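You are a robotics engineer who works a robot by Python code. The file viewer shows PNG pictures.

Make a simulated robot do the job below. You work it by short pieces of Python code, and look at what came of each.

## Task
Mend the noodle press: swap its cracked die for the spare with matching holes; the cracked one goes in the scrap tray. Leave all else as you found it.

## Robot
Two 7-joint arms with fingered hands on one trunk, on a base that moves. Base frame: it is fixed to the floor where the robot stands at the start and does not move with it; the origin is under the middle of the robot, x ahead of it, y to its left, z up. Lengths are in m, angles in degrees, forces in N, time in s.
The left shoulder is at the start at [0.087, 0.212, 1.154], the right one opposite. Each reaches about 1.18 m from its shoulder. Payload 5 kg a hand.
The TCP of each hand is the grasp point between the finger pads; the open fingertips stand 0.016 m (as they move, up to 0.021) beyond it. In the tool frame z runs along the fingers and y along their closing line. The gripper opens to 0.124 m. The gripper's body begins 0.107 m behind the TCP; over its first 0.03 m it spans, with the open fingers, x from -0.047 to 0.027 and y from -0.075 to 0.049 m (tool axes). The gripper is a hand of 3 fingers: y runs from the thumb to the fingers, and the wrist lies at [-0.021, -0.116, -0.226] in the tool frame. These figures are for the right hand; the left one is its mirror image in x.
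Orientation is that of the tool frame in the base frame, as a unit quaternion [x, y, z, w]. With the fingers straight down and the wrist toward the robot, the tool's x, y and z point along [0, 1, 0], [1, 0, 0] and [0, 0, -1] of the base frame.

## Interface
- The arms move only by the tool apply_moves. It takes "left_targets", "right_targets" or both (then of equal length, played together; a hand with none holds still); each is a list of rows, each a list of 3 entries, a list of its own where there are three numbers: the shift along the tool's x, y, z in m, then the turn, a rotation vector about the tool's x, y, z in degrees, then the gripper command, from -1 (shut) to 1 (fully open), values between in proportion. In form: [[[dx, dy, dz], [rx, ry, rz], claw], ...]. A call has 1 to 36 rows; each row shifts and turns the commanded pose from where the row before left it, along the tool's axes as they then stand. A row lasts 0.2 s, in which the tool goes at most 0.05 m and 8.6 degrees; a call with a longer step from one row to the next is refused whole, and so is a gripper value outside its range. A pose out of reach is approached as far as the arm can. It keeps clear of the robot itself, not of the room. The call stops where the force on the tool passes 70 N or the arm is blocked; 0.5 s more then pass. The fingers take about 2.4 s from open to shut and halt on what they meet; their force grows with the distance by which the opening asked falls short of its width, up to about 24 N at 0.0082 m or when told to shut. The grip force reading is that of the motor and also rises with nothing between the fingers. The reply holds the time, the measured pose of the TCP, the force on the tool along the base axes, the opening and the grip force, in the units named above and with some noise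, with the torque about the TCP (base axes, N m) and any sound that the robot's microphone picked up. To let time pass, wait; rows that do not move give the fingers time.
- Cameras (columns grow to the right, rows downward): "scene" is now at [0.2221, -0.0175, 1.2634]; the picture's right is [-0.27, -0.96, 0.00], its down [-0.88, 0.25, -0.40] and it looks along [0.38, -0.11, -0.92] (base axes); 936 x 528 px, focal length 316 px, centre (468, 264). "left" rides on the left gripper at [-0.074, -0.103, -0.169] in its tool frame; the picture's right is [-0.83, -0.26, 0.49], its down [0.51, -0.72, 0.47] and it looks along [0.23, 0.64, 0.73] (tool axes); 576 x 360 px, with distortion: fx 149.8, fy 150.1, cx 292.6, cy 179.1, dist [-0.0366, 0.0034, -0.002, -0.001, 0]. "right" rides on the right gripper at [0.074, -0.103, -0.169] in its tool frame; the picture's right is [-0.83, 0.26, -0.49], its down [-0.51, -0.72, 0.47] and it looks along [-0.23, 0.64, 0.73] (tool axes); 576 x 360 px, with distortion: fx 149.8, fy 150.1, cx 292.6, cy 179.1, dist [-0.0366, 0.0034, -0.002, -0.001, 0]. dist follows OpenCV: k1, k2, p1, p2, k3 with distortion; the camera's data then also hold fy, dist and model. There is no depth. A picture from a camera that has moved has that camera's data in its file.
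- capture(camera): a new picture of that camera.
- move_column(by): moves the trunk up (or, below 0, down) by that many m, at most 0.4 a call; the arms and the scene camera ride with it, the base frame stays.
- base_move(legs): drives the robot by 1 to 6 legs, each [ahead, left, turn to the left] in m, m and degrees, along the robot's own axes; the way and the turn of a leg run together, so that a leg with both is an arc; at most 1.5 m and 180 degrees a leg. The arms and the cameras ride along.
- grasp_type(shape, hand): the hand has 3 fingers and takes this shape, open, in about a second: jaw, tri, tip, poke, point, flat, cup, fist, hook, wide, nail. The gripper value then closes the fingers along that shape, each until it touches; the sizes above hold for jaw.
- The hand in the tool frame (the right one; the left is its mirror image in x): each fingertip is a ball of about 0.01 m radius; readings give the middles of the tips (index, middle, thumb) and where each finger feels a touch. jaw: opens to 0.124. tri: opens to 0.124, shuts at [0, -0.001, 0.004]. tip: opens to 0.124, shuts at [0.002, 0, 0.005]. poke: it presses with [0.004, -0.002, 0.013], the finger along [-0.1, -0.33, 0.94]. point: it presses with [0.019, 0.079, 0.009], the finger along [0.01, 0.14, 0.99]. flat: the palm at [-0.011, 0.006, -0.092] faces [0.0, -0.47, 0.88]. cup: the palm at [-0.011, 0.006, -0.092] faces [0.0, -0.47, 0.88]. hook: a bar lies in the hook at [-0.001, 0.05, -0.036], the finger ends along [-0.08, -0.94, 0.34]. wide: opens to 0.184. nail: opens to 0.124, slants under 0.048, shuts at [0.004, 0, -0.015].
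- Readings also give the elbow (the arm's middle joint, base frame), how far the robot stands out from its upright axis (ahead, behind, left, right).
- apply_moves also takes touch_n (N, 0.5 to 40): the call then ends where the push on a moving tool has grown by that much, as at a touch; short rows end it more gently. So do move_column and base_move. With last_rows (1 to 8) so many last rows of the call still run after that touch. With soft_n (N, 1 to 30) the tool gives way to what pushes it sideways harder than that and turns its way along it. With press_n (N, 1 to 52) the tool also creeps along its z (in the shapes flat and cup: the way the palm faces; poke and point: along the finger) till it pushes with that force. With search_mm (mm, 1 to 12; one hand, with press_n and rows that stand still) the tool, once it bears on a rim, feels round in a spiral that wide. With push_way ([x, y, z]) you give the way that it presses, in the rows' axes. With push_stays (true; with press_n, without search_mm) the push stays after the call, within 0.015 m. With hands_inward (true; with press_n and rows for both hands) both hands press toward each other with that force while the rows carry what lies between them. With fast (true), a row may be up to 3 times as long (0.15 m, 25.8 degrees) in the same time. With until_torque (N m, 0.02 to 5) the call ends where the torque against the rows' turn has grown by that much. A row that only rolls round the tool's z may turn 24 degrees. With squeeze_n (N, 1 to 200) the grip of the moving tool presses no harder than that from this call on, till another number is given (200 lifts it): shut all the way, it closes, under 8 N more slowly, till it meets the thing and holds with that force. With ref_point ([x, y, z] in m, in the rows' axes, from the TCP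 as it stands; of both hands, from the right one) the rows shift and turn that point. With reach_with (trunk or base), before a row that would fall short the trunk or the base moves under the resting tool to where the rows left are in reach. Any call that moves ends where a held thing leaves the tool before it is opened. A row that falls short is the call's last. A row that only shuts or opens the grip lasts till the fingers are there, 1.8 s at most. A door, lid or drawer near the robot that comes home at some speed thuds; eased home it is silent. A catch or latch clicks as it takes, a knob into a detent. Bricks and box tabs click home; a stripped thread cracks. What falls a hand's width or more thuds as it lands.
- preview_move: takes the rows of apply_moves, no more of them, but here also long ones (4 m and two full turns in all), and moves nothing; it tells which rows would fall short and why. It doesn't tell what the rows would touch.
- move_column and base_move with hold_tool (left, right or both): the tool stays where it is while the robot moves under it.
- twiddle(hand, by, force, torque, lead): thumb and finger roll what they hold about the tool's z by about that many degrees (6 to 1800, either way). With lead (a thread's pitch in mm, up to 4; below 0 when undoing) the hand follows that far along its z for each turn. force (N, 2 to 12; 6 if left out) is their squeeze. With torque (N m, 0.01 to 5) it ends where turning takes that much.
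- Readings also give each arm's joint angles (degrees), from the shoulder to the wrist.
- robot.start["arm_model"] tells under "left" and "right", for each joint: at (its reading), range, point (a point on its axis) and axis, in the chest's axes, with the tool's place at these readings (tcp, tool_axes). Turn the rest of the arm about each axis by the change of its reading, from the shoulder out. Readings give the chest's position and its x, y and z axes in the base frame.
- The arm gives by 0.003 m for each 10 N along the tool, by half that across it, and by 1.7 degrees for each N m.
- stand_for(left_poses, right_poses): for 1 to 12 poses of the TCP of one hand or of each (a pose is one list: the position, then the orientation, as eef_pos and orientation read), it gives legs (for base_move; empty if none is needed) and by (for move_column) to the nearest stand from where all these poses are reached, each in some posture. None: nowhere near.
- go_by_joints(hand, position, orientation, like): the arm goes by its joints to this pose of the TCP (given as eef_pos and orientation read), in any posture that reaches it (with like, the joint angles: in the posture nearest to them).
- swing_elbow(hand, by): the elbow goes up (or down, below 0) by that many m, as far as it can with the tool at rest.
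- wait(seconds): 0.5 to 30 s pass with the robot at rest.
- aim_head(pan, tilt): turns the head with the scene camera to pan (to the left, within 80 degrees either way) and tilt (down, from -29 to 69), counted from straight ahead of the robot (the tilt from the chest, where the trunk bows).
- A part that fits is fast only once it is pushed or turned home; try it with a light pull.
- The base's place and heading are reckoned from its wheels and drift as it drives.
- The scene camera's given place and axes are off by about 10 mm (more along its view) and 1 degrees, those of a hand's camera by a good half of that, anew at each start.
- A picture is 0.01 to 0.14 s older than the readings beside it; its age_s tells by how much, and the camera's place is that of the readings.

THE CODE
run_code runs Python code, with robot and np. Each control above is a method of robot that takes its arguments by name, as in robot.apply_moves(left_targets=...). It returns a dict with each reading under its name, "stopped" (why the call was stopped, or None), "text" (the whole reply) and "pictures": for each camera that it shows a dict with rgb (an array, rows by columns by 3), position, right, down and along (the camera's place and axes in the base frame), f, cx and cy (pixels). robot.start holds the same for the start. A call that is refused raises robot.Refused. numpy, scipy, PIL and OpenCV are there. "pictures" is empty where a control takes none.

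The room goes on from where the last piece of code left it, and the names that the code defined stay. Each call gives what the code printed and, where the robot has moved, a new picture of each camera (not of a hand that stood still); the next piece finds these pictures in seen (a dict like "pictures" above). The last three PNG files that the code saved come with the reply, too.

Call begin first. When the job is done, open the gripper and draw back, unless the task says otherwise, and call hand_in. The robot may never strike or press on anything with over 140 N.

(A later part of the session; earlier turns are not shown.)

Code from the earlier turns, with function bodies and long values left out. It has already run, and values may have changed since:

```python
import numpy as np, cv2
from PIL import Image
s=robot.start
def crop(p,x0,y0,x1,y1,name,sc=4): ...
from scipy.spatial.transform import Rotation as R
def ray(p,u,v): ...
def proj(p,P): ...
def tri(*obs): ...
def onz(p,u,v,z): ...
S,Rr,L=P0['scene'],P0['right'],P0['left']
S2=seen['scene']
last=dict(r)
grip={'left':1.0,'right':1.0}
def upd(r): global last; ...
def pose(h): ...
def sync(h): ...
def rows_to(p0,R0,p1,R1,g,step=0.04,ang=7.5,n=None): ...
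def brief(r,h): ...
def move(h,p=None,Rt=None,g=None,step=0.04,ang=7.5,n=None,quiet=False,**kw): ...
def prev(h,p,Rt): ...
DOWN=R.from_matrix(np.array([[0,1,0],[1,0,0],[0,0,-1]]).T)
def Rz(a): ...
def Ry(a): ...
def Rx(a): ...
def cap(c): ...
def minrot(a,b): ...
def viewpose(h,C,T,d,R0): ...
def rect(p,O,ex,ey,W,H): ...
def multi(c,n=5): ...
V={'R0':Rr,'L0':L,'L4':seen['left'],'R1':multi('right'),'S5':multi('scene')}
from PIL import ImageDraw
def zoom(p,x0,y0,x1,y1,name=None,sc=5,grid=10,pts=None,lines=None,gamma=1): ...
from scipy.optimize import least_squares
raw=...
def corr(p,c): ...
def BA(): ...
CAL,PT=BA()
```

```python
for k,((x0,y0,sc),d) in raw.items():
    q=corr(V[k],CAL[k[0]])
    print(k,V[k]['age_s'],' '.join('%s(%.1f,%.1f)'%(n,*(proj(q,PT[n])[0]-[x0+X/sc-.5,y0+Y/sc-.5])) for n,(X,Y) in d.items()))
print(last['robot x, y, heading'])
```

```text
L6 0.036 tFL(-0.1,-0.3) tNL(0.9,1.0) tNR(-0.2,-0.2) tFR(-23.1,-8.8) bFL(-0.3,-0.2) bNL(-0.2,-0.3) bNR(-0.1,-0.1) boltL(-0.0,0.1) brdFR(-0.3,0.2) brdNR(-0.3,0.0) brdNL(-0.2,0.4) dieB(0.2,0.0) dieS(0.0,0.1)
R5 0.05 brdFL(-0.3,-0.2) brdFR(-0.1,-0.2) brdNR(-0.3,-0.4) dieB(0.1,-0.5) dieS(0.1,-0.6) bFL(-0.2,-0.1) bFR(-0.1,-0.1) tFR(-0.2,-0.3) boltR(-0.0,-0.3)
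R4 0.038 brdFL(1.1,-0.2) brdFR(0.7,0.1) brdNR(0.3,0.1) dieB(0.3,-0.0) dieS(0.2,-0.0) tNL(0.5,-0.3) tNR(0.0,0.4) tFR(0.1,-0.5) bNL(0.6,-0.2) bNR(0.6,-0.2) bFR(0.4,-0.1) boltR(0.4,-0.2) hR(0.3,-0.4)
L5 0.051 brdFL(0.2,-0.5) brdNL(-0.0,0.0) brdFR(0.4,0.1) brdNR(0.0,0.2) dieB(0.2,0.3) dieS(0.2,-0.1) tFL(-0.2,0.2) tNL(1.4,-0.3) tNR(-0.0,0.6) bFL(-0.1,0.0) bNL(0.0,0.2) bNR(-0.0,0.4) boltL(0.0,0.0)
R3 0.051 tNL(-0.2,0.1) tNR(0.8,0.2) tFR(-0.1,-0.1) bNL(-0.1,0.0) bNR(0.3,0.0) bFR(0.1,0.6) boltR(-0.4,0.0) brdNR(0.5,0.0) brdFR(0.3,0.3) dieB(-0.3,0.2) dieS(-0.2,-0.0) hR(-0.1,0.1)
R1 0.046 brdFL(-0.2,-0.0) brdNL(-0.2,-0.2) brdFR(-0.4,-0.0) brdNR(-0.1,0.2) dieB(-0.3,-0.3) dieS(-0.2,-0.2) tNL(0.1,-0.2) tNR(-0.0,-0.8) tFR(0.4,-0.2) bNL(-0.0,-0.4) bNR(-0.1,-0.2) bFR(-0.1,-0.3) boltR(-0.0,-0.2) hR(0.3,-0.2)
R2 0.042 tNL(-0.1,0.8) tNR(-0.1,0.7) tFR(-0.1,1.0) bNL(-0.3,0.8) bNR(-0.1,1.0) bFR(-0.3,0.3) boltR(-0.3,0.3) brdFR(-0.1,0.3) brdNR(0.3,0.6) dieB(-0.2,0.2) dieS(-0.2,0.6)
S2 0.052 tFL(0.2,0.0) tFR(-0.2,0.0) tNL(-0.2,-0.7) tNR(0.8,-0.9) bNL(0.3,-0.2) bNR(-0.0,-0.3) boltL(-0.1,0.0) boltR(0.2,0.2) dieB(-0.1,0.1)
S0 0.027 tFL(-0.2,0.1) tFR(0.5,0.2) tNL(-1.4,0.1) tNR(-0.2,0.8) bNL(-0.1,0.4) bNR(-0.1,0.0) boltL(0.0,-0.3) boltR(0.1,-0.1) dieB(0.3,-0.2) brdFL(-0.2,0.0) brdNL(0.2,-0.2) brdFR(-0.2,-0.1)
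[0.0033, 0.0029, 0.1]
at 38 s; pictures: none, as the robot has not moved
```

```python
del raw['L6'][1]['tFR']
CAL,PT=BA()
def cv_(k): return corr(V[k],CAL[k[0]])
def circ(c,r,z,n=60):
    a=np.linspace(0,2*np.pi,n,endpoint=False);return np.stack([c[0]+r*np.cos(a),c[1]+r*np.sin(a),np.full(n,z)],1)
ax=np.array([0.492,-0.0037])
M=np.vstack([circ(ax,.031,.862),circ(ax,.031,.877),circ(ax,.034,.955),circ(ax,.032,.977),circ(ax,.006,.977,16),circ(PT['dieB'],.024,PT['dieB'][2],30),circ(PT['dieS'],.024,PT['dieS'][2],30)])
zoom(V['L6'],270,40,470,220,'a.png',6,pts=proj(cv_('L6'),M))
zoom(V['R2'],0,0,260,230,'b.png',4,pts=proj(cv_('R2'),M))
zoom(V['R3'],200,80,330,240,'c.png',7,pts=proj(cv_('R3'),M))
```

```text
rms px 0.2676345788842423
[[ 0.0091  0.0001 -0.0045 -0.0064 -0.0047  0.0026]
 [-0.0006  0.004   0.0016 -0.0026  0.0023  0.0044]
 [-0.0091  0.0067  0.0063  0.0052 -0.0082  0.0046]]
bFL [0.5472 0.0604 0.7817] [0.0017 0.0024 0.0033]
bFR [ 0.5457 -0.0683  0.7819] [0.0015 0.0022 0.0034]
bNL [0.4393 0.0608 0.7829] [0.0016 0.0024 0.0032]
bNR [ 0.4378 -0.0665  0.7825] [0.0014 0.0022 0.0032]
boltL [0.4945 0.0735 0.7831] [0.0019 0.0024 0.0036]
boltR [ 0.4913 -0.0799  0.7841] [0.0014 0.0021 0.0032]
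brdFL [0.7218 0.214  0.788 ] [0.0026 0.003  0.0037]
brdFR [ 0.7176 -0.0436  0.7878] [0.0021 0.0023 0.0037]
brdNL [0.6435 0.2146 0.7875] [0.0024 0.0029 0.0038]
brdNR [ 0.6398 -0.0425  0.7866] [0.0018 0.0023 0.0035]
dieB [0.6792 0.0854 0.8044] [0.0021 0.0025 0.0034]
dieS [0.678  0.0012 0.8041] [0.0019 0.0023 0.0035]
hR [ 0.4891 -0.0483  1.0421] [0.0016 0.0021 0.0033]
tFL [0.5309 0.0551 0.8627] [0.002  0.0023 0.0034]
tFR [ 0.5302 -0.0636  0.8607] [0.0015 0.0021 0.0032]
tNL [0.4531 0.0563 0.8606] [0.0017 0.0023 0.0031]
tNR [ 0.4518 -0.0626  0.8597] [0.0014 0.0021 0.0031]
at 38 s; pictures: a.png, b.png, c.png
```

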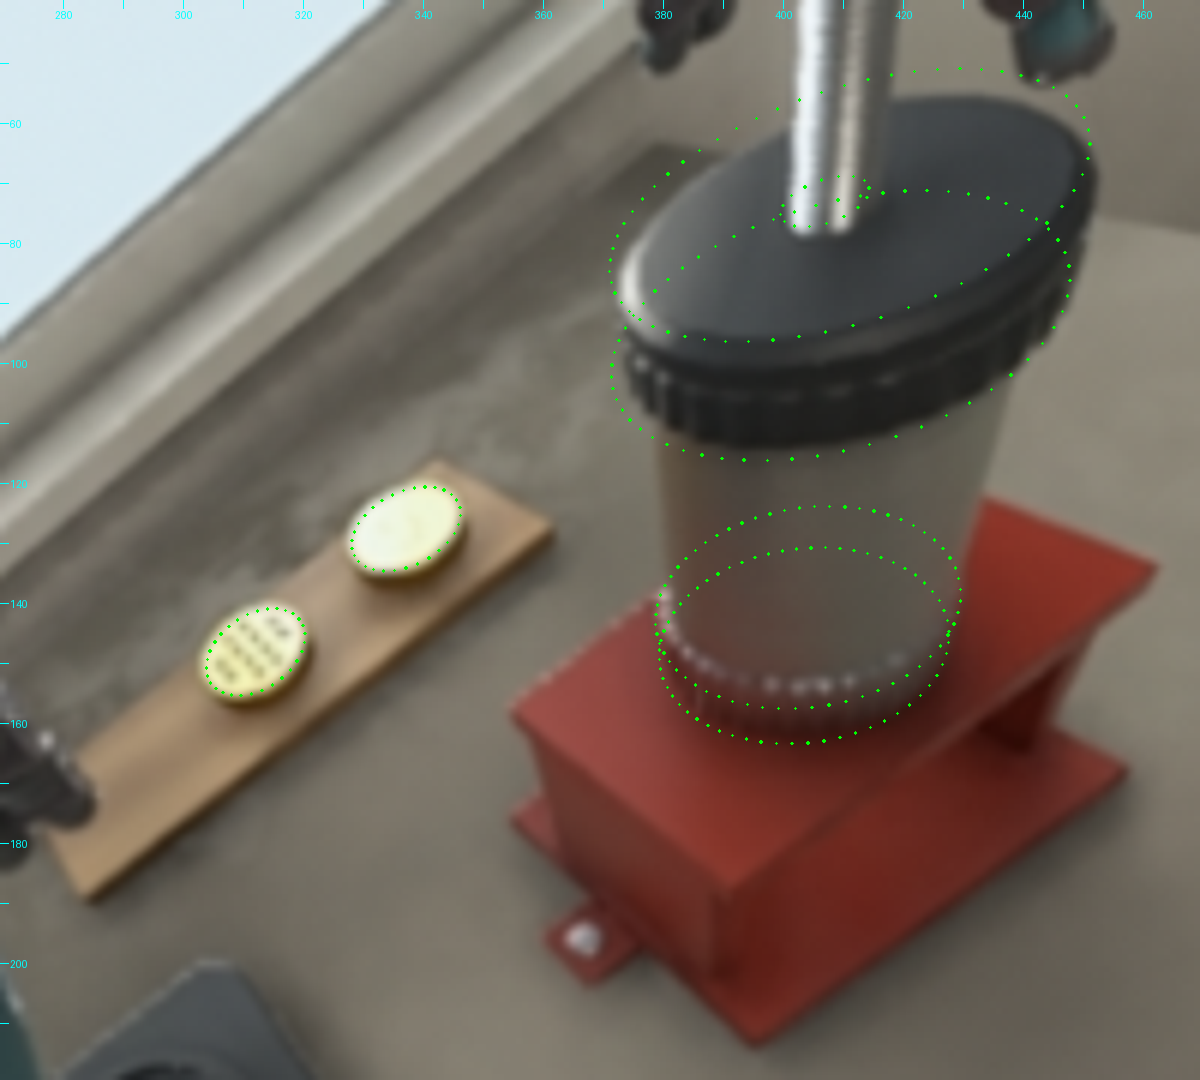

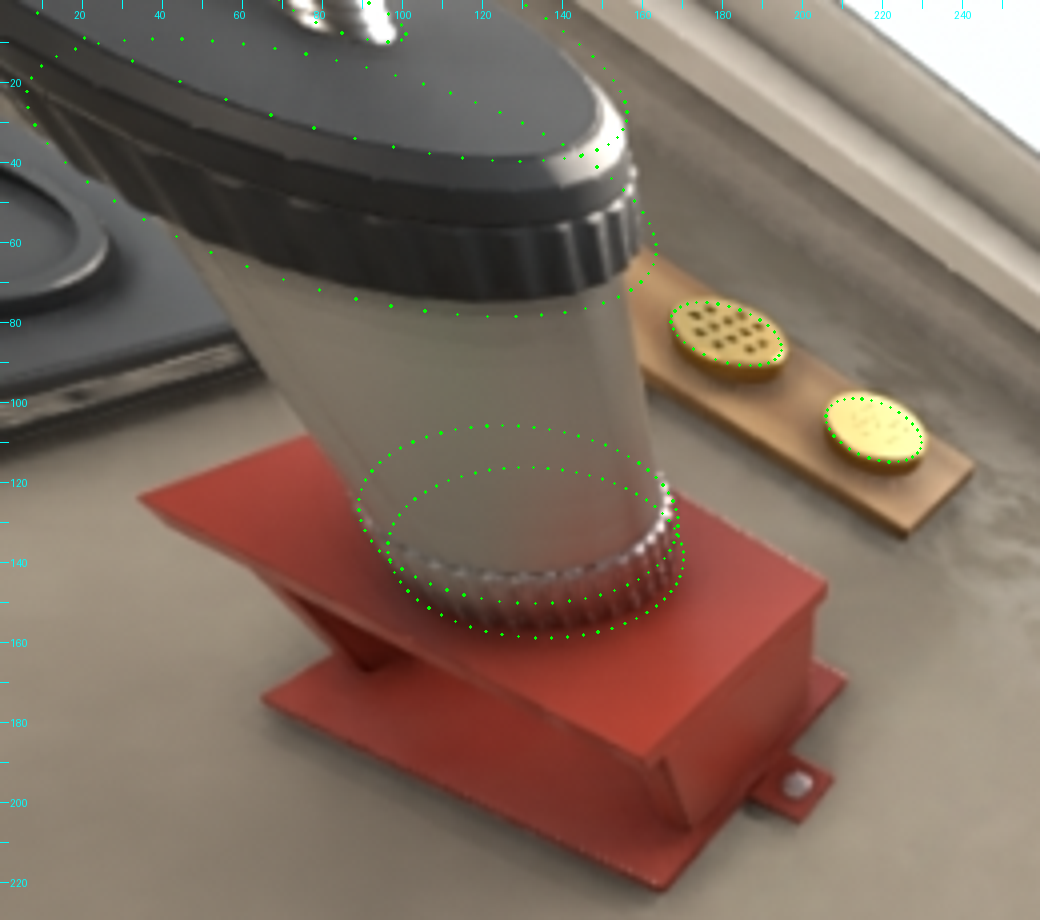

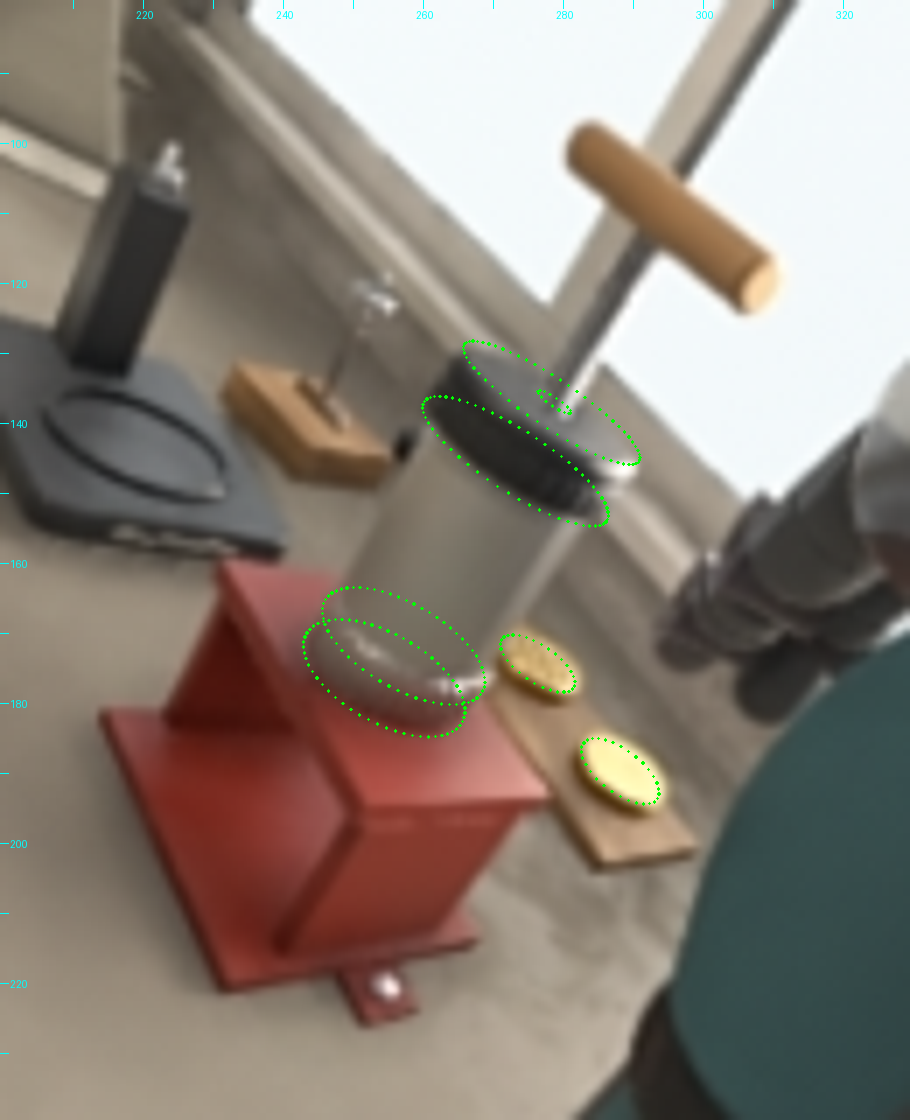

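```python
ax=np.array([0.4908,-0.0037])
def Rside(t):
    c,s_=np.cos(np.radians(t)),np.sin(np.radians(t))
    return R.from_matrix(np.array([[0,0,-1],[-s_,c,0],[c,s_,0]]).T)
print('column top',tri((cv_('L6'),224,256),(cv_('R3'),223.5,103),(cv_('S5'),324,281)))
r=move('right',[0.60,-0.27,0.98],DOWN)
r=move('left',[0.47,0.19,1.10],DOWN)
for t in (-90,-70,-45,-20,0):
    print(t); _=prev('left',[ax[0],ax[1],0.92],Rside(t))
```

```text
column top (array([0.5062, 0.3184, 0.9144]), [0.0025, 0.0009, 0.0016])
t 39.5 stop None | pos [0.601, -0.2693, 0.9802] q [0.709, 0.705, -0.001, 0.003] F [0.9, 0.1, -0.8] T [-0.09, 0.02, -0.01] open 0.1235 gf 0.1 elb [0.1924, -0.6174, 1.142] J [47.1, 60.7, -41.6, 126.7, 37.2, -77.5, 53.4]
   extra {"right joints allow a turn about the tool's z of": [110.0, -230.0]}
t 40.6 stop None | pos [0.4865, 0.1904, 1.0153] q [0.738, 0.675, -0.001, 0.001] F [0.5, 0.4, -0.6] T [0.03, 0.02, 0.01] open 0.1236 gf 0.1 elb [0.1776, 0.5875, 1.0836] J [38.1, 53.9, -33.4, 143.8, 33.6, -92.5, 54.1]
   extra {'left hand out of reach, approached as far as the arm can': 'row 3 (row 3: joint 4 at its end (1 is at the shoulder); short by 0.014 m and 1.0 degrees)', "left joints allow a turn about the tool's z of": [250.0, 0.0]}
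-90
every row is in reach
left fingertips at the last pose, as now bent (base frame): [[0.561, -0.007, 0.928], [0.562, -0.007, 0.903], [0.418, -0.005, 0.92]]
-70
every row is in reach
left fingertips at the last pose, as now bent (base frame): [[0.558, 0.018, 0.928], [0.559, 0.017, 0.903], [0.423, -0.03, 0.92]]
-45
left hand would fall short: row 1, 2, 3, 4 (row 1: joint 4 at its end (1 is at the shoulder); short by 0.018 m and 9.0 degrees; another posture of the arm reaches the last pose; with reach_with the robot looks for a place from which the rows are in reach)
left fingertips at the last pose, as now bent (base frame): [[0.543, 0.045, 0.929], [0.544, 0.045, 0.904], [0.44, -0.055, 0.92]]
-20
left hand would fall short: row 1, 2, 3, 4, 5, 6, 7, 8, 9, 10 (row 1: joint 4 at its end (1 is at the shoulder); short by 0.019 m and 10.0 degrees; another posture of the arm reaches the last pose; with reach_with the robot looks for a place from which the rows are in reach)
left fingertips at the last pose, as now bent (base frame): [[0.518, 0.063, 0.929], [0.519, 0.063, 0.904], [0.467, -0.071, 0.92]]
0
left hand would fall short: row 1, 2, 3, 4, 5, 6, 7, 8, 9, 10, 11 (row 1: joint 4 at its end (1 is at the shoulder); short by 0.018 m and 11.0 degrees; the last pose is in reach with the trunk moved by -0.15 m; with reach_with the robot looks for a place from which the rows are in reach)
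left fingertips at the last pose, as now bent (base frame): [[0.494, 0.068, 0.929], [0.495, 0.069, 0.904], [0.492, -0.075, 0.92]]
at 41 s; pictures: scene, right, left
```

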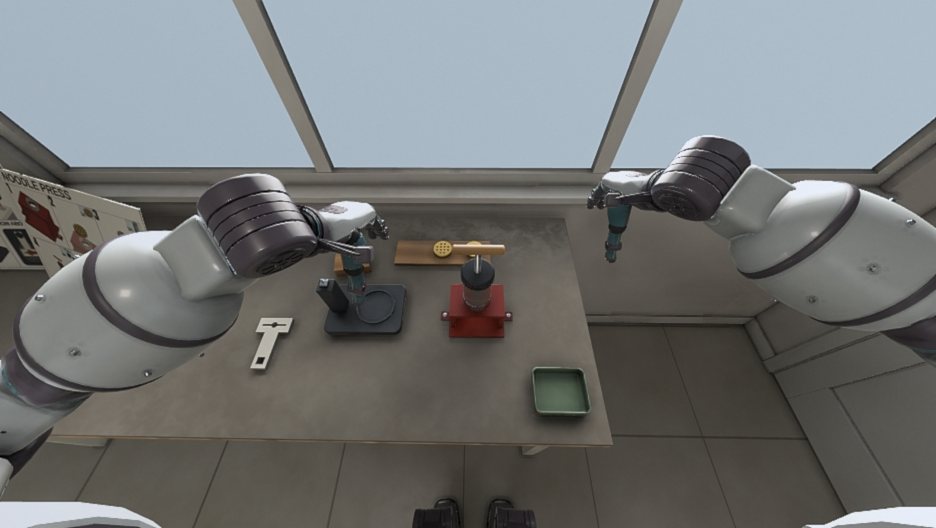

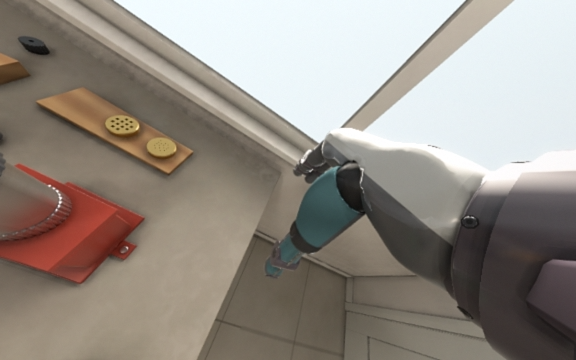

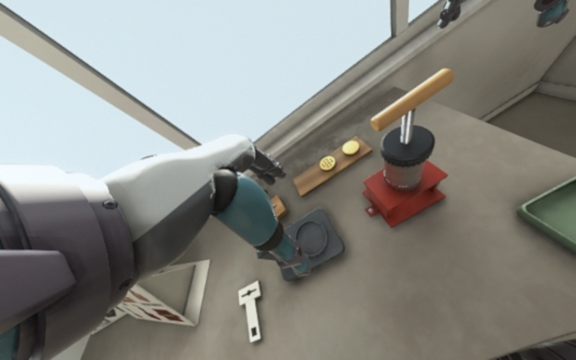

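```python
r=upd(robot.base_move(legs=[[-0.14,0,0]])); brief(r,'left'); print(r['robot x, y, heading'])
r=move('left',[0.50,0.19,1.04],DOWN)
r=move('right',[0.53,-0.21,0.96],Rz(5)*DOWN)
r=upd(robot.aim_head(pan=0,tilt=45))
V['L7']=multi('left');V['R7']=multi('right');V['S7']=multi('scene')
Pa=np.array(list(PT.values()))
zoom(V['L7'],290,80,520,250,'a.png',5,pts=proj(cv_('L7'),Pa))
zoom(V['R7'],20,60,260,260,'b.png',5,pts=proj(cv_('R7'),Pa))
```

```text
t 42.5 stop None | pos [0.3475, 0.1903, 1.0141] q [0.738, 0.675, -0.001, 0.0] F [0.3, 0.2, -0.3] T [0.0, 0.03, 0.02] open 0.1236 gf 0.0 elb [0.0411, 0.5887, 1.0823] J [38.1, 53.9, -33.5, 143.8, 33.6, -92.6, 54.0]
[-0.137, 0.0033, -0.0]
t 43.8 stop None | pos [0.4997, 0.1888, 1.0408] q [0.706, 0.708, -0.002, -0.001] F [-0.3, 0.5, -0.3] T [0.0, 0.01, 0.01] open 0.1237 gf 0.1 elb [0.1395, 0.526, 1.0746] J [52.4, 43.4, -35.9, 124.0, 34.4, -94.7, 47.8]
   extra {"left joints allow a turn about the tool's z of": [230.0, -30.0]}
t 45.5 stop None | pos [0.5321, -0.2108, 0.9606] q [0.677, 0.736, -0.001, -0.001] F [0.1, 0.1, -0.6] T [-0.01, 0.01, 0.04] open 0.1235 gf 0.0 elb [0.1189, -0.5592, 1.0987] J [53.2, 49.1, -45.5, 116.3, 35.8, -77.6, 45.7]
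   extra {"right joints allow a turn about the tool's z of": [110.0, -220.0]}
at 47 s; pictures: scene, right, left, a.png, b.png
```

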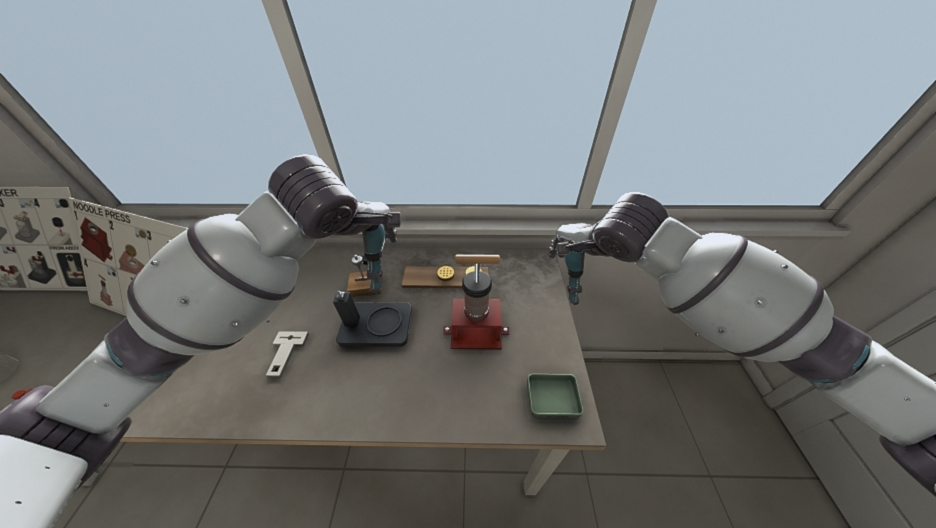

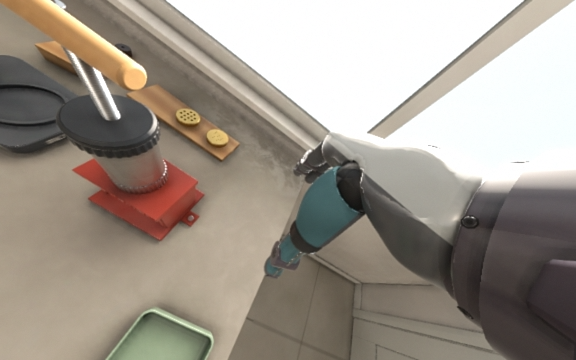

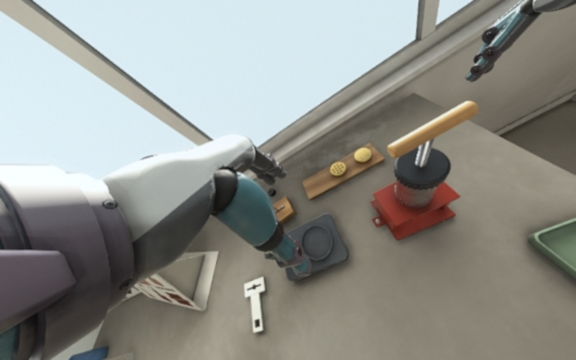

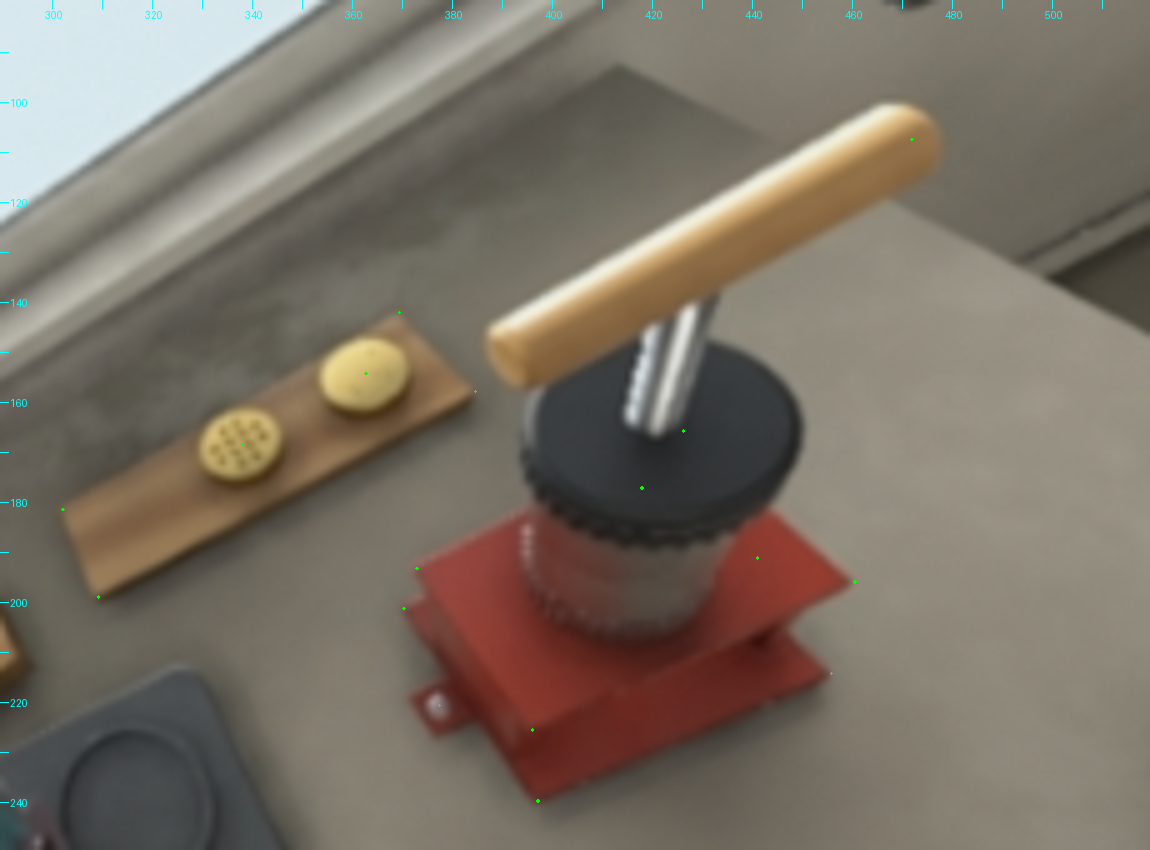

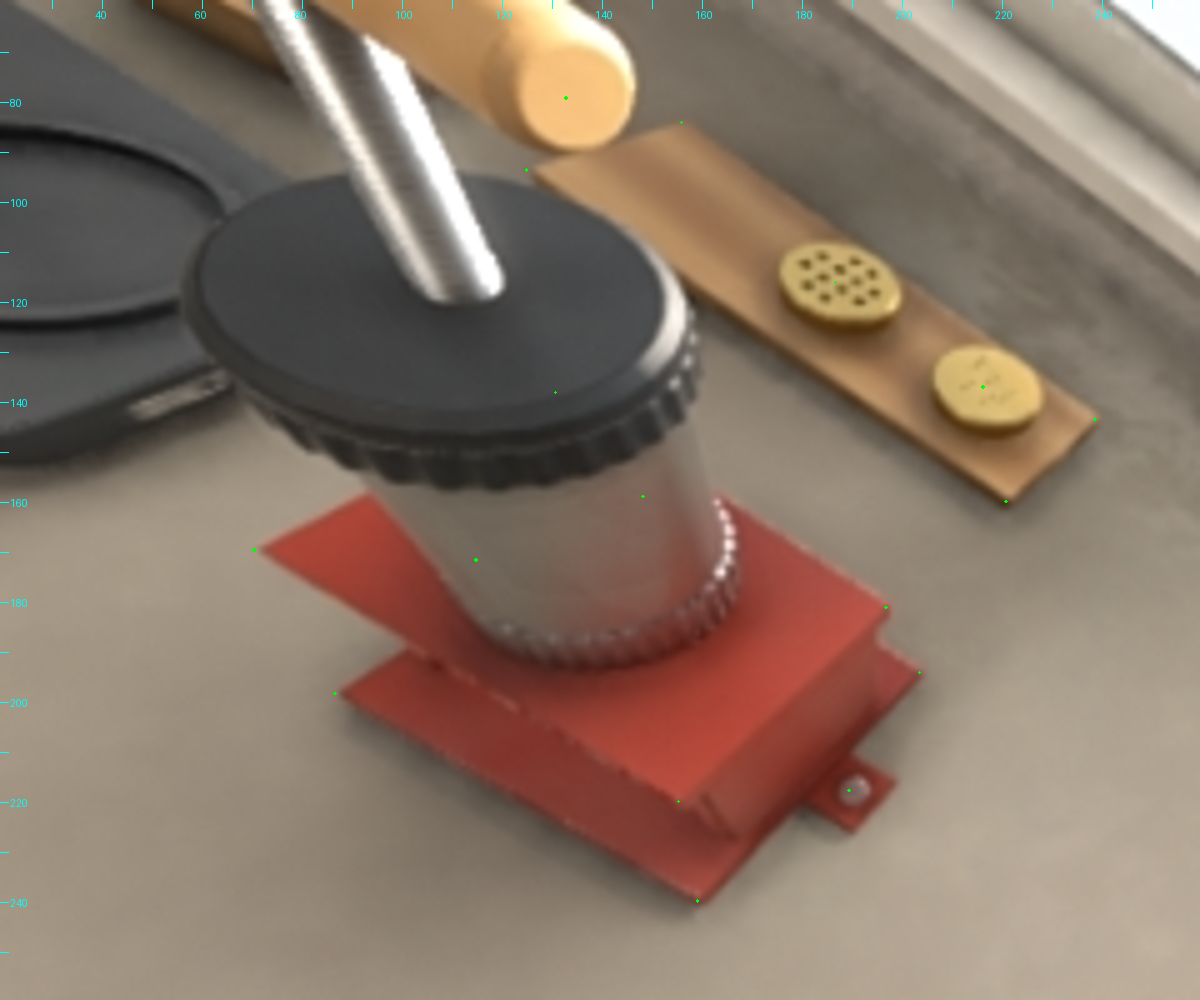

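```python
def adir(t): return np.array([np.cos(np.radians(t)),np.sin(np.radians(t)),0])
ax=np.array([0.4905,-0.0040])
A3=lambda z:np.array([ax[0],ax[1],z])
r=move('right',[0.55,-0.24,0.96],Rz(5)*DOWN)
r=move('left',A3(1.05)-0.15*adir(-75),Rside(-75))
if not r['stopped']:
    r=move('left',A3(0.922)-0.10*adir(-75),Rside(-75),step=0.02)
p0,R0=pose('left')
rows=rows_to(p0,R0,A3(.922),Rside(-90),1)+[[[0,0,0],[-7.5,0,0],1]]*13
print(robot.preview_move(left_targets=rows)['text'])
```

```text
t 47.9 stop None | pos [0.5493, -0.2405, 0.9604] q [0.673, 0.74, 0.001, 0.002] F [-0.8, 0.6, -0.4] T [-0.03, 0.01, 0.0] open 0.1235 gf 0.0 elb [0.1129, -0.5677, 1.1078] J [53.1, 50.9, -44.2, 113.4, 38.0, -74.2, 42.2]
   extra {"right joints allow a turn about the tool's z of": [60.0, -210.0]}
t 51.0 stop None | pos [0.4517, 0.1418, 1.0488] q [0.428, 0.562, -0.432, 0.56] F [-0.3, -0.5, 0.6] T [-0.01, 0.02, -0.01] open 0.1237 gf 0.0 elb [-0.1305, 0.4681, 0.9387] J [6.4, 32.4, -5.1, 121.3, 80.8, -23.1, 44.1]
   extra {"left joints allow a turn about the tool's z of": [0.0, -180.0]}
t 53.0 stop None | pos [0.4667, 0.0922, 0.9221] q [0.433, 0.559, -0.429, 0.562] F [-0.3, -0.4, 0.0] T [-0.01, -0.01, 0.02] open 0.1237 gf 0.0 elb [-0.1365, 0.3773, 0.8963] J [6.4, 21.1, -8.9, 107.5, 98.6, -24.2, 11.5]
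   extra {"left joints allow a turn about the tool's z of": [180.0, 0.0]}
every row is in reach
left fingertips at the last pose, as now bent (base frame): [[0.484, 0.068, 0.932], [0.485, 0.069, 0.907], [0.501, -0.074, 0.923]]
at 53 s; pictures: scene, right, left
```

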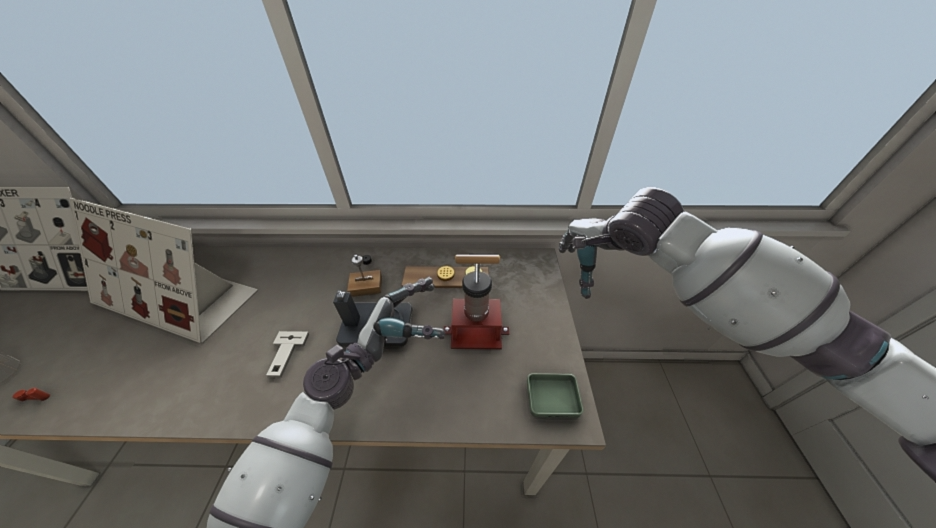

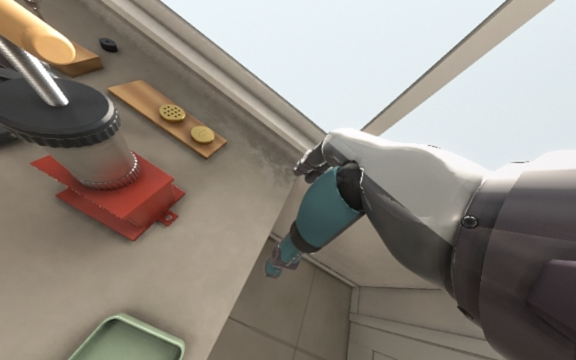

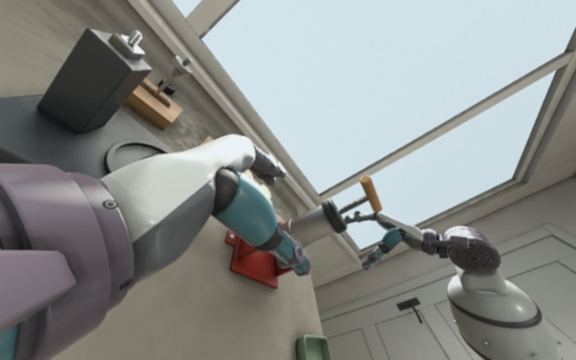

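```python
def tips(h='left'):
    p,Rt=pose(h);t=np.array(last[h+'_fingertips'])
    print('tips tool',t.tolist(),'base',(p+Rt.apply(t)).round(4).tolist())
def hold(h,g,n=1,quiet=False,**kw):
    grip[h]=g
    r=upd(robot.apply_moves(**{h+'_targets':[[[0,0,0],[0,0,0],g]]*n},**kw))
    if not quiet: brief(r,h)
    return r
def gval(w): return 2*w/0.124-1
r=move('left',A3(0.922),Rside(-80),step=0.012,touch_n=6)
r=hold('left',gval(0.075),3);tips()
```

```text
t 57.5 stop None | pos [0.4894, -0.0033, 0.9233] q [0.455, 0.541, -0.455, 0.541] F [-0.2, -0.1, -0.8] T [-0.02, -0.03, -0.02] open 0.1237 gf 0.0 elb [-0.0779, 0.3528, 0.8824] J [13.8, 18.3, -18.2, 103.8, 91.2, -22.6, 17.2]
   extra {"left joints allow a turn about the tool's z of": [0.0, 0.0]}
t 59.4 stop None | pos [0.4894, -0.0038, 0.9232] q [0.455, 0.541, -0.455, 0.541] F [-0.5, -0.7, 0.3] T [-0.01, -0.03, 0.03] open 0.0743 gf 0.1 elb [-0.0785, 0.3524, 0.8849] J [13.9, 18.3, -18.2, 103.7, 91.2, -22.6, 17.2]
   extra {'left_mean force': [-0.07, 0.02, -0.04], 'right_mean force': [-0.15, -0.1, -0.03], "left joints allow a turn about the tool's z of": [0.0, 0.0]}
tips tool [[-0.0077, 0.0467, 0.005], [0.0165, 0.0471, 0.0052], [0.0002, -0.0485, 0.0037]] base [[0.5363, -0.0007, 0.9309], [0.5367, -0.0008, 0.9067], [0.4423, -0.0158, 0.923]]
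at 59 s; pictures: scene, left
```

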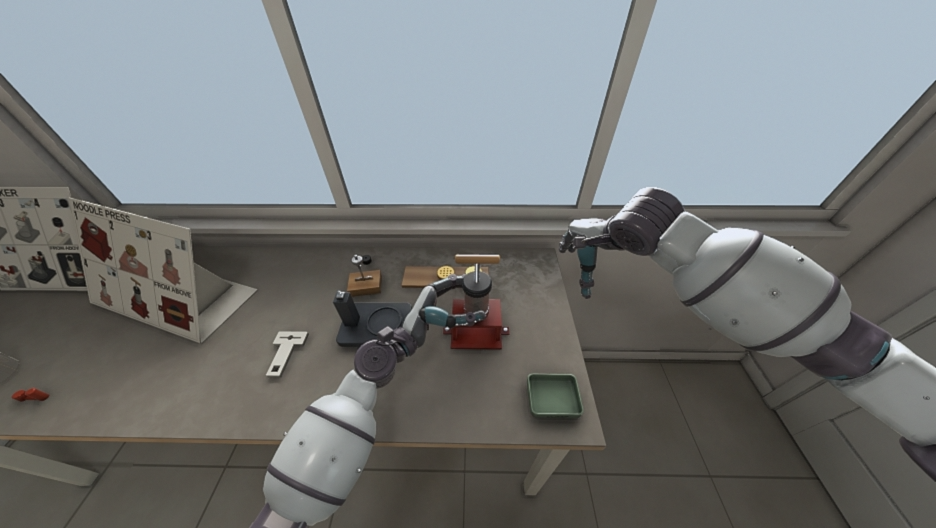

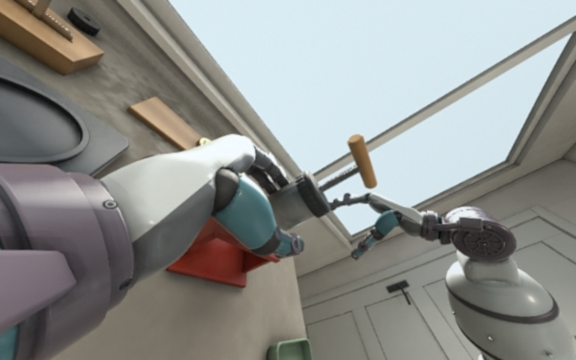

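```python
r=move('left',A3(0.922)-0.002*adir(-80),Rside(-80))
r=hold('left',-1,1,squeeze_n=6)
r=hold('left',-1,5);tips()
print(r['text'])
```

```text
t 59.9 stop None | pos [0.49, -0.0009, 0.9223] q [0.455, 0.541, -0.455, 0.541] F [-0.6, -1.0, -0.2] T [-0.01, 0.02, -0.01] open 0.0742 gf 0.1 elb [-0.0785, 0.3524, 0.8849] J [13.9, 18.3, -18.0, 103.5, 91.7, -22.8, 16.7]
   extra {"left joints allow a turn about the tool's z of": [0.0, 0.0]}
t 61.9 stop None | pos [0.4902, -0.001, 0.9224] q [0.455, 0.541, -0.455, 0.542] F [0.5, -0.1, -0.3] T [-0.02, 0.03, 0.04] open 0.055 gf 5.4 elb [-0.0785, 0.3524, 0.8849] J [13.9, 18.2, -18.0, 103.5, 91.7, -22.8, 16.7]
   extra {'left_mean force': [0.68, 0.18, 0.0], 'left_touch': [[-0.0085, 0.0305, 0.0043], [0.0158, 0.0321, 0.0049], [-0.0003, -0.0244, 0.0028]], 'right_mean force': [0.12, 0.23, -0.17], "left joints allow a turn about the tool's z of": [0.0, 0.0]}
t 63.0 stop None | pos [0.4901, -0.0011, 0.9224] q [0.454, 0.541, -0.455, 0.542] F [1.6, 0.7, -0.1] T [0.0, 0.02, 0.01] open 0.0548 gf 6.5 elb [-0.0785, 0.3524, 0.8849] J [13.9, 18.2, -18.0, 103.5, 91.7, -22.7, 16.7]
   extra {'left_mean force': [0.91, -0.07, -0.21], 'left_touch': [[-0.0082, 0.032, 0.0045], [0.0153, 0.031, 0.0047], [-0.0005, -0.0245, 0.0033]], 'right_mean force': [0.02, -0.07, 0.16], "left joints allow a turn about the tool's z of": [0.0, 0.0]}
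tips tool [[-0.0082, 0.0396, 0.0042], [0.0156, 0.0405, 0.0051], [0.0001, -0.0345, 0.003]] base [[0.5298, 0.0016, 0.9306], [0.5309, 0.0009, 0.9068], [0.4566, -0.01, 0.9223]]
time: 63.0
left_eef_pos: [0.4901, -0.0011, 0.9224]
left_orientation: [0.454, 0.541, -0.455, 0.542]
left_ft_force: [1.6, 0.7, -0.1]
left_mean force: [0.91, -0.07, -0.21]
left_wrist_torque: [0.0, 0.02, 0.01]
left_opening: 0.0548
left_gripper_force: 6.5
left_shape: jaw
left_fingertips: [[-0.0082, 0.0396, 0.0042], [0.0156, 0.0405, 0.0051], [0.0001, -0.0345, 0.003]]
left_touch: [[-0.0082, 0.032, 0.0045], [0.0153, 0.031, 0.0047], [-0.0005, -0.0245, 0.0033]]
left_joint angles: [13.9, 18.2, -18.0, 103.5, 91.7, -22.7, 16.7]
left_elbow: [-0.0785, 0.3524, 0.8849]
right_eef_pos: [0.5494, -0.2403, 0.9603]
right_orientation: [0.673, 0.74, 0.001, 0.002]
right_ft_force: [0.1, -0.3, 0.3]
right_mean force: [0.02, -0.07, 0.16]
right_wrist_torque: [-0.04, 0.0, -0.01]
right_opening: 0.1235
right_gripper_force: 0.1
right_shape: jaw
right_fingertips: [[0.0089, 0.0712, 0.0037], [-0.0161, 0.0713, 0.0056], [0.0, -0.0719, 0.0017]]
right_joint angles: [53.1, 50.9, -44.2, 113.4, 38.0, -74.2, 42.2]
right_elbow: [0.1144, -0.5696, 1.1058]
left joints allow a turn about the tool's z of: [0.0, 0.0]
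trunk travel left (down, up): [-0.527, 0.036]
robot x, y, heading: [-0.137, 0.0033, -0.0]
stands out: [0.785, 0.26, 0.433, 0.663]
chest position: [-0.1239, 0.001, 1.3485]
chest axes: [[0.9663, -0.0011, -0.2572], [0.0011, 1.0, 0.0], [0.2572, -0.0003, 0.9663]]
head pan, tilt: [0.0, 45.1]
at 63 s; pictures: scene, left
```

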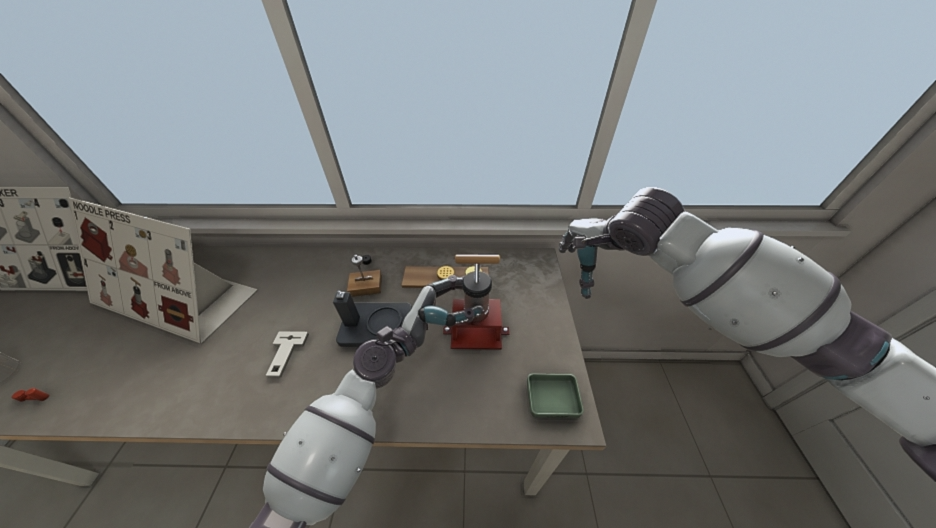

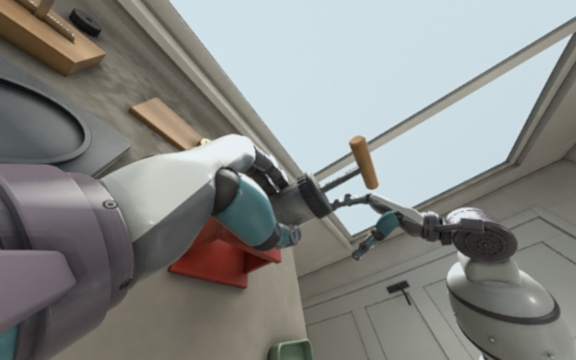

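```python
meas=[]
def feel():
    p,Rt=pose('left');t=np.array(last['left_fingertips'])
    m=((t[0]+t[1])/2+t[2])/2
    y=Rt.apply([0,1,0])[:2];y/=np.linalg.norm(y)
    c=(p+Rt.apply(m))
    meas.append((y,y@c[:2]));print('mid',m.round(4),c.round(4))
feel()
def heading(h='left'):
    z=pose(h)[1].apply([0,0,1]);return np.degrees(np.arctan2(z[1],z[0]))
OFF=np.array([0,0,0.003])
def sidepose(t,z): 
    Rt=Rside(t);return A3(z)-Rt.apply(OFF),Rt
def arc(t1,z1,g=None,ang=7.5,quiet=False,**kw):
    if g is not None: grip['left']=g
    p,Rt=pose('left');t0=heading();z0=p[2]
    n=int(max(1,np.ceil(abs(t1-t0)/ang)));rows=[]
    for i in range(1,n+1):
        p1,R1=sidepose(t0+(t1-t0)*i/n,z0+(z1-z0)*i/n)
        rows+=rows_to(p,Rt,p1,R1,grip['left'],n=1);p,Rt=p1,R1
    r=upd(robot.apply_moves(left_targets=rows,**kw))
    if not quiet: brief(r,'left')
    return r
ax=np.array([0.4932,-0.004])
r=hold('left',gval(0.09),2)
r=arc(0,0.922)
r=hold('left',-1,1,squeeze_n=6,quiet=True)
r=hold('left',-1,4);tips();feel()
print(np.linalg.lstsq(np.array([m[0] for m in meas]),np.array([m[1] for m in meas]),rcond=None)[0])
```

```text
mid [0.0019 0.0028 0.0038] [ 0.4935 -0.0044  0.9205]
t 64.8 stop None | pos [0.4899, -0.001, 0.9225] q [0.455, 0.541, -0.455, 0.541] F [-0.1, 0.5, 0.6] T [-0.02, 0.01, 0.0] open 0.0911 gf 0.1 elb [-0.0785, 0.3524, 0.8849] J [13.9, 18.3, -18.0, 103.5, 91.7, -22.8, 16.7]
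   extra {'left_mean force': [0.2, 0.3, 0.09], 'right_mean force': [0.03, -0.1, -0.05], "left joints allow a turn about the tool's z of": [0.0, 0.0]}
t 68.5 stop None | pos [0.4912, -0.0044, 0.9212] q [0.0, 0.708, -0.001, 0.706] F [-0.2, -0.2, -0.7] T [0.03, 0.04, -0.01] open 0.091 gf 0.0 elb [-0.0449, 0.195, 0.8657] J [19.1, 1.0, -45.3, 96.7, 95.0, 82.8, -9.1]
   extra {"left joints allow a turn about the tool's z of": [160.0, -60.0]}
t 71.5 stop None | pos [0.4916, -0.0046, 0.921] q [0.001, 0.708, -0.002, 0.706] F [-0.6, 1.1, 0.1] T [-0.02, 0.0, -0.03] open 0.0522 gf 6.5 elb [-0.0449, 0.195, 0.8657] J [19.1, 1.1, -45.2, 96.8, 95.1, 82.7, -9.1]
   extra {'left_mean force': [0.26, 1.43, 0.1], 'left_touch': [[-0.0079, 0.0257, 0.0038], [0.0161, 0.0256, 0.004], [-0.0003, -0.0321, 0.0036]], 'right_mean force': [-0.33, -0.01, 0.3], "left joints allow a turn about the tool's z of": [160.0, -60.0]}
tips tool [[-0.0084, 0.0328, 0.0056], [0.0161, 0.0339, 0.0052], [-0.0004, -0.0404, 0.0036]] base [[0.4974, 0.0282, 0.9293], [0.4969, 0.0293, 0.9048], [0.495, -0.045, 0.9214]]
mid [ 0.0017 -0.0035  0.0045] [ 0.4961 -0.0081  0.9193]
[ 0.49415638 -0.00813834]
at 72 s; pictures: scene, left
```

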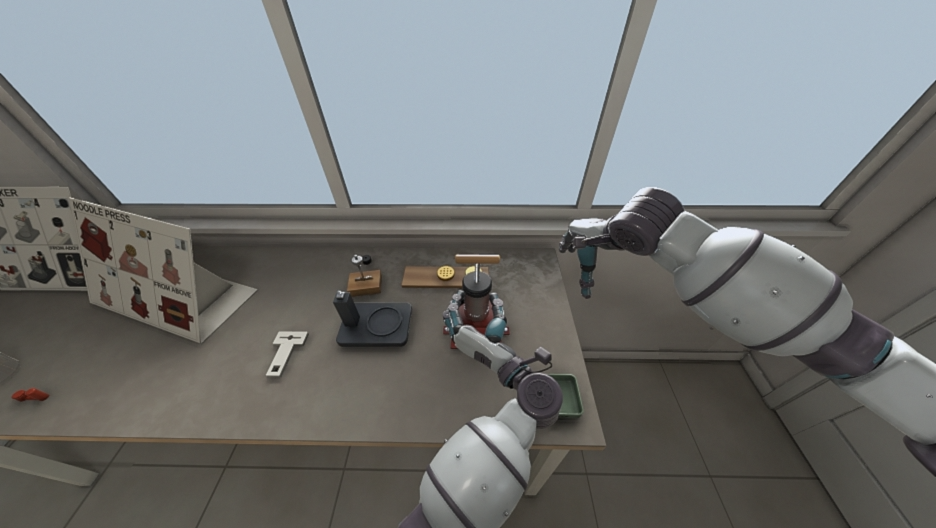

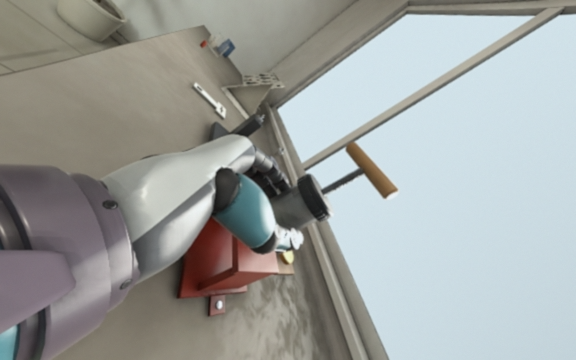

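```python
ax=np.array([0.4942,-0.0080])
r=hold('left',gval(0.085),2,quiet=True)
r=arc(-85,0.922)
r=arc(-85,0.922)
r=hold('left',-1,1,squeeze_n=200,quiet=True)
r=hold('left',-1,4);tips();feel()
Rpre=multi('right')
r=arc(-70,0.922,ang=2.5,until_torque=1.0);tips()
```

```text
t 76.4 stop None | pos [0.4936, -0.0038, 0.9209] q [0.477, 0.523, -0.475, 0.523] F [-0.2, -0.2, 0.1] T [-0.02, 0.01, -0.01] open 0.0859 gf 0.1 elb [-0.0328, 0.4173, 0.9176] J [20.3, 27.7, -28.6, 101.0, 111.1, -17.3, 5.9]
   extra {"left joints allow a turn about the tool's z of": [170.0, 0.0]}
t 76.8 stop None | pos [0.4941, -0.0047, 0.9231] q [0.479, 0.52, -0.476, 0.522] F [0.9, 0.3, 0.3] T [-0.05, -0.02, 0.01] open 0.0859 gf 0.1 elb [-0.0313, 0.4205, 0.9159] J [20.5, 27.8, -28.7, 101.0, 111.0, -17.6, 6.0]
   extra {"left joints allow a turn about the tool's z of": [170.0, 0.0]}
t 80.1 stop None | pos [0.4944, -0.005, 0.9227] q [0.478, 0.522, -0.476, 0.522] F [2.8, -0.1, -1.4] T [-0.03, 0.09, 0.14] open 0.0502 gf 24.1 elb [-0.031, 0.4206, 0.9178] J [20.6, 27.9, -28.9, 101.0, 110.9, -17.3, 6.4]
   extra {'left_mean force': [2.15, -0.59, 0.39], 'left_touch': [[-0.0089, 0.0286, 0.0051], [0.0149, 0.0287, 0.005], [0.0002, -0.0293, 0.0035]], 'right_mean force': [-0.08, -0.13, -0.12], "left joints allow a turn about the tool's z of": [170.0, 0.0]}
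tips tool [[-0.0086, 0.0352, 0.005], [0.0151, 0.0357, 0.005], [-0.0005, -0.036, 0.0036]] base [[0.5299, -0.0068, 0.9314], [0.5304, -0.0067, 0.9077], [0.4589, -0.0118, 0.9231]]
mid [ 0.0014 -0.0003  0.0043] [ 0.4945 -0.0093  0.9213]
t 81.8 stop None | pos [0.4941, -0.006, 0.9218] q [0.407, 0.576, -0.409, 0.579] F [3.7, -0.2, 2.9] T [-0.02, 0.03, -0.27] open 0.0499 gf 24.0 elb [-0.0118, 0.4693, 0.9505] J [24.5, 35.6, -44.7, 106.5, 109.3, 12.3, 12.9]
   extra {'left_touch': [[-0.0087, 0.0295, 0.0051], [0.0155, 0.0285, 0.006], [-0.0007, -0.0277, 0.0034]], "left joints allow a turn about the tool's z of": [0.0, -190.0]}
tips tool [[-0.0089, 0.035, 0.0044], [0.0151, 0.0357, 0.005], [-0.0014, -0.035, 0.0032]] base [[0.5285, 0.0016, 0.9307], [0.5294, 0.0011, 0.9067], [0.4622, -0.0207, 0.9232]]
at 82 s; pictures: scene, left
```

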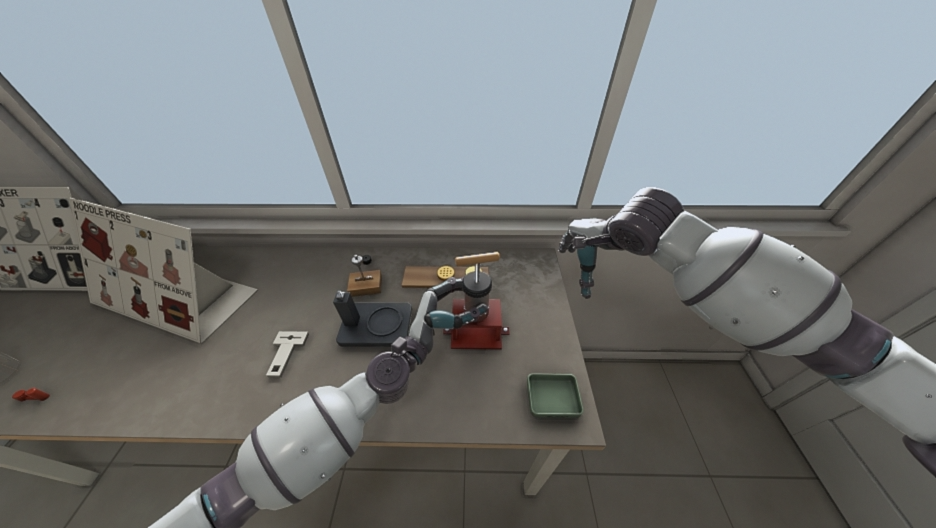

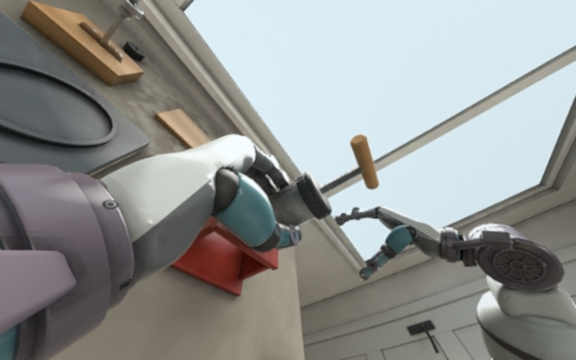

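```python
def sb(r,h='left'):
    ex={k:v for k,v in r.items() if k not in s and 'allow a turn' not in k and 'touch' not in k and not ('mean' in k and h not in k)}
    print('hd %.1f'%heading(h),r['stopped'],r[h+'_eef_pos'],'F',r[h+'_ft_force'],'T',r[h+'_wrist_torque'],'op',r[h+'_opening'],ex)
z=0.922
for t in (-55,-40,-25,-10):
    z+=0.0002
    r=arc(t,z,ang=3.75,until_torque=1.0,quiet=True);sb(r)
    if r['stopped']: break
tips()
```

```text
hd -54.8 None [0.4923, -0.0057, 0.9227] F [5.2, -0.9, 0.6] T [-0.01, -0.04, -0.02] op 0.0495 {}
hd -40.2 None [0.4918, -0.0061, 0.9229] F [5.8, -1.6, -0.6] T [0.02, 0.02, -0.06] op 0.0494 {}
hd -24.8 None [0.4916, -0.0073, 0.923] F [6.3, -0.1, 1.9] T [0.21, -0.11, -0.04] op 0.0495 {}
hd -10.4 None [0.4914, -0.0078, 0.9227] F [5.2, 0.6, 1.8] T [0.08, -0.06, -0.01] op 0.0494 {}
tips tool [[-0.0089, 0.0346, 0.0057], [0.0151, 0.0357, 0.005], [-0.0002, -0.0358, 0.0038]] base [[0.5032, 0.0252, 0.9316], [0.5028, 0.0264, 0.9076], [0.4887, -0.0437, 0.9229]]
at 87 s; pictures: scene, left
```

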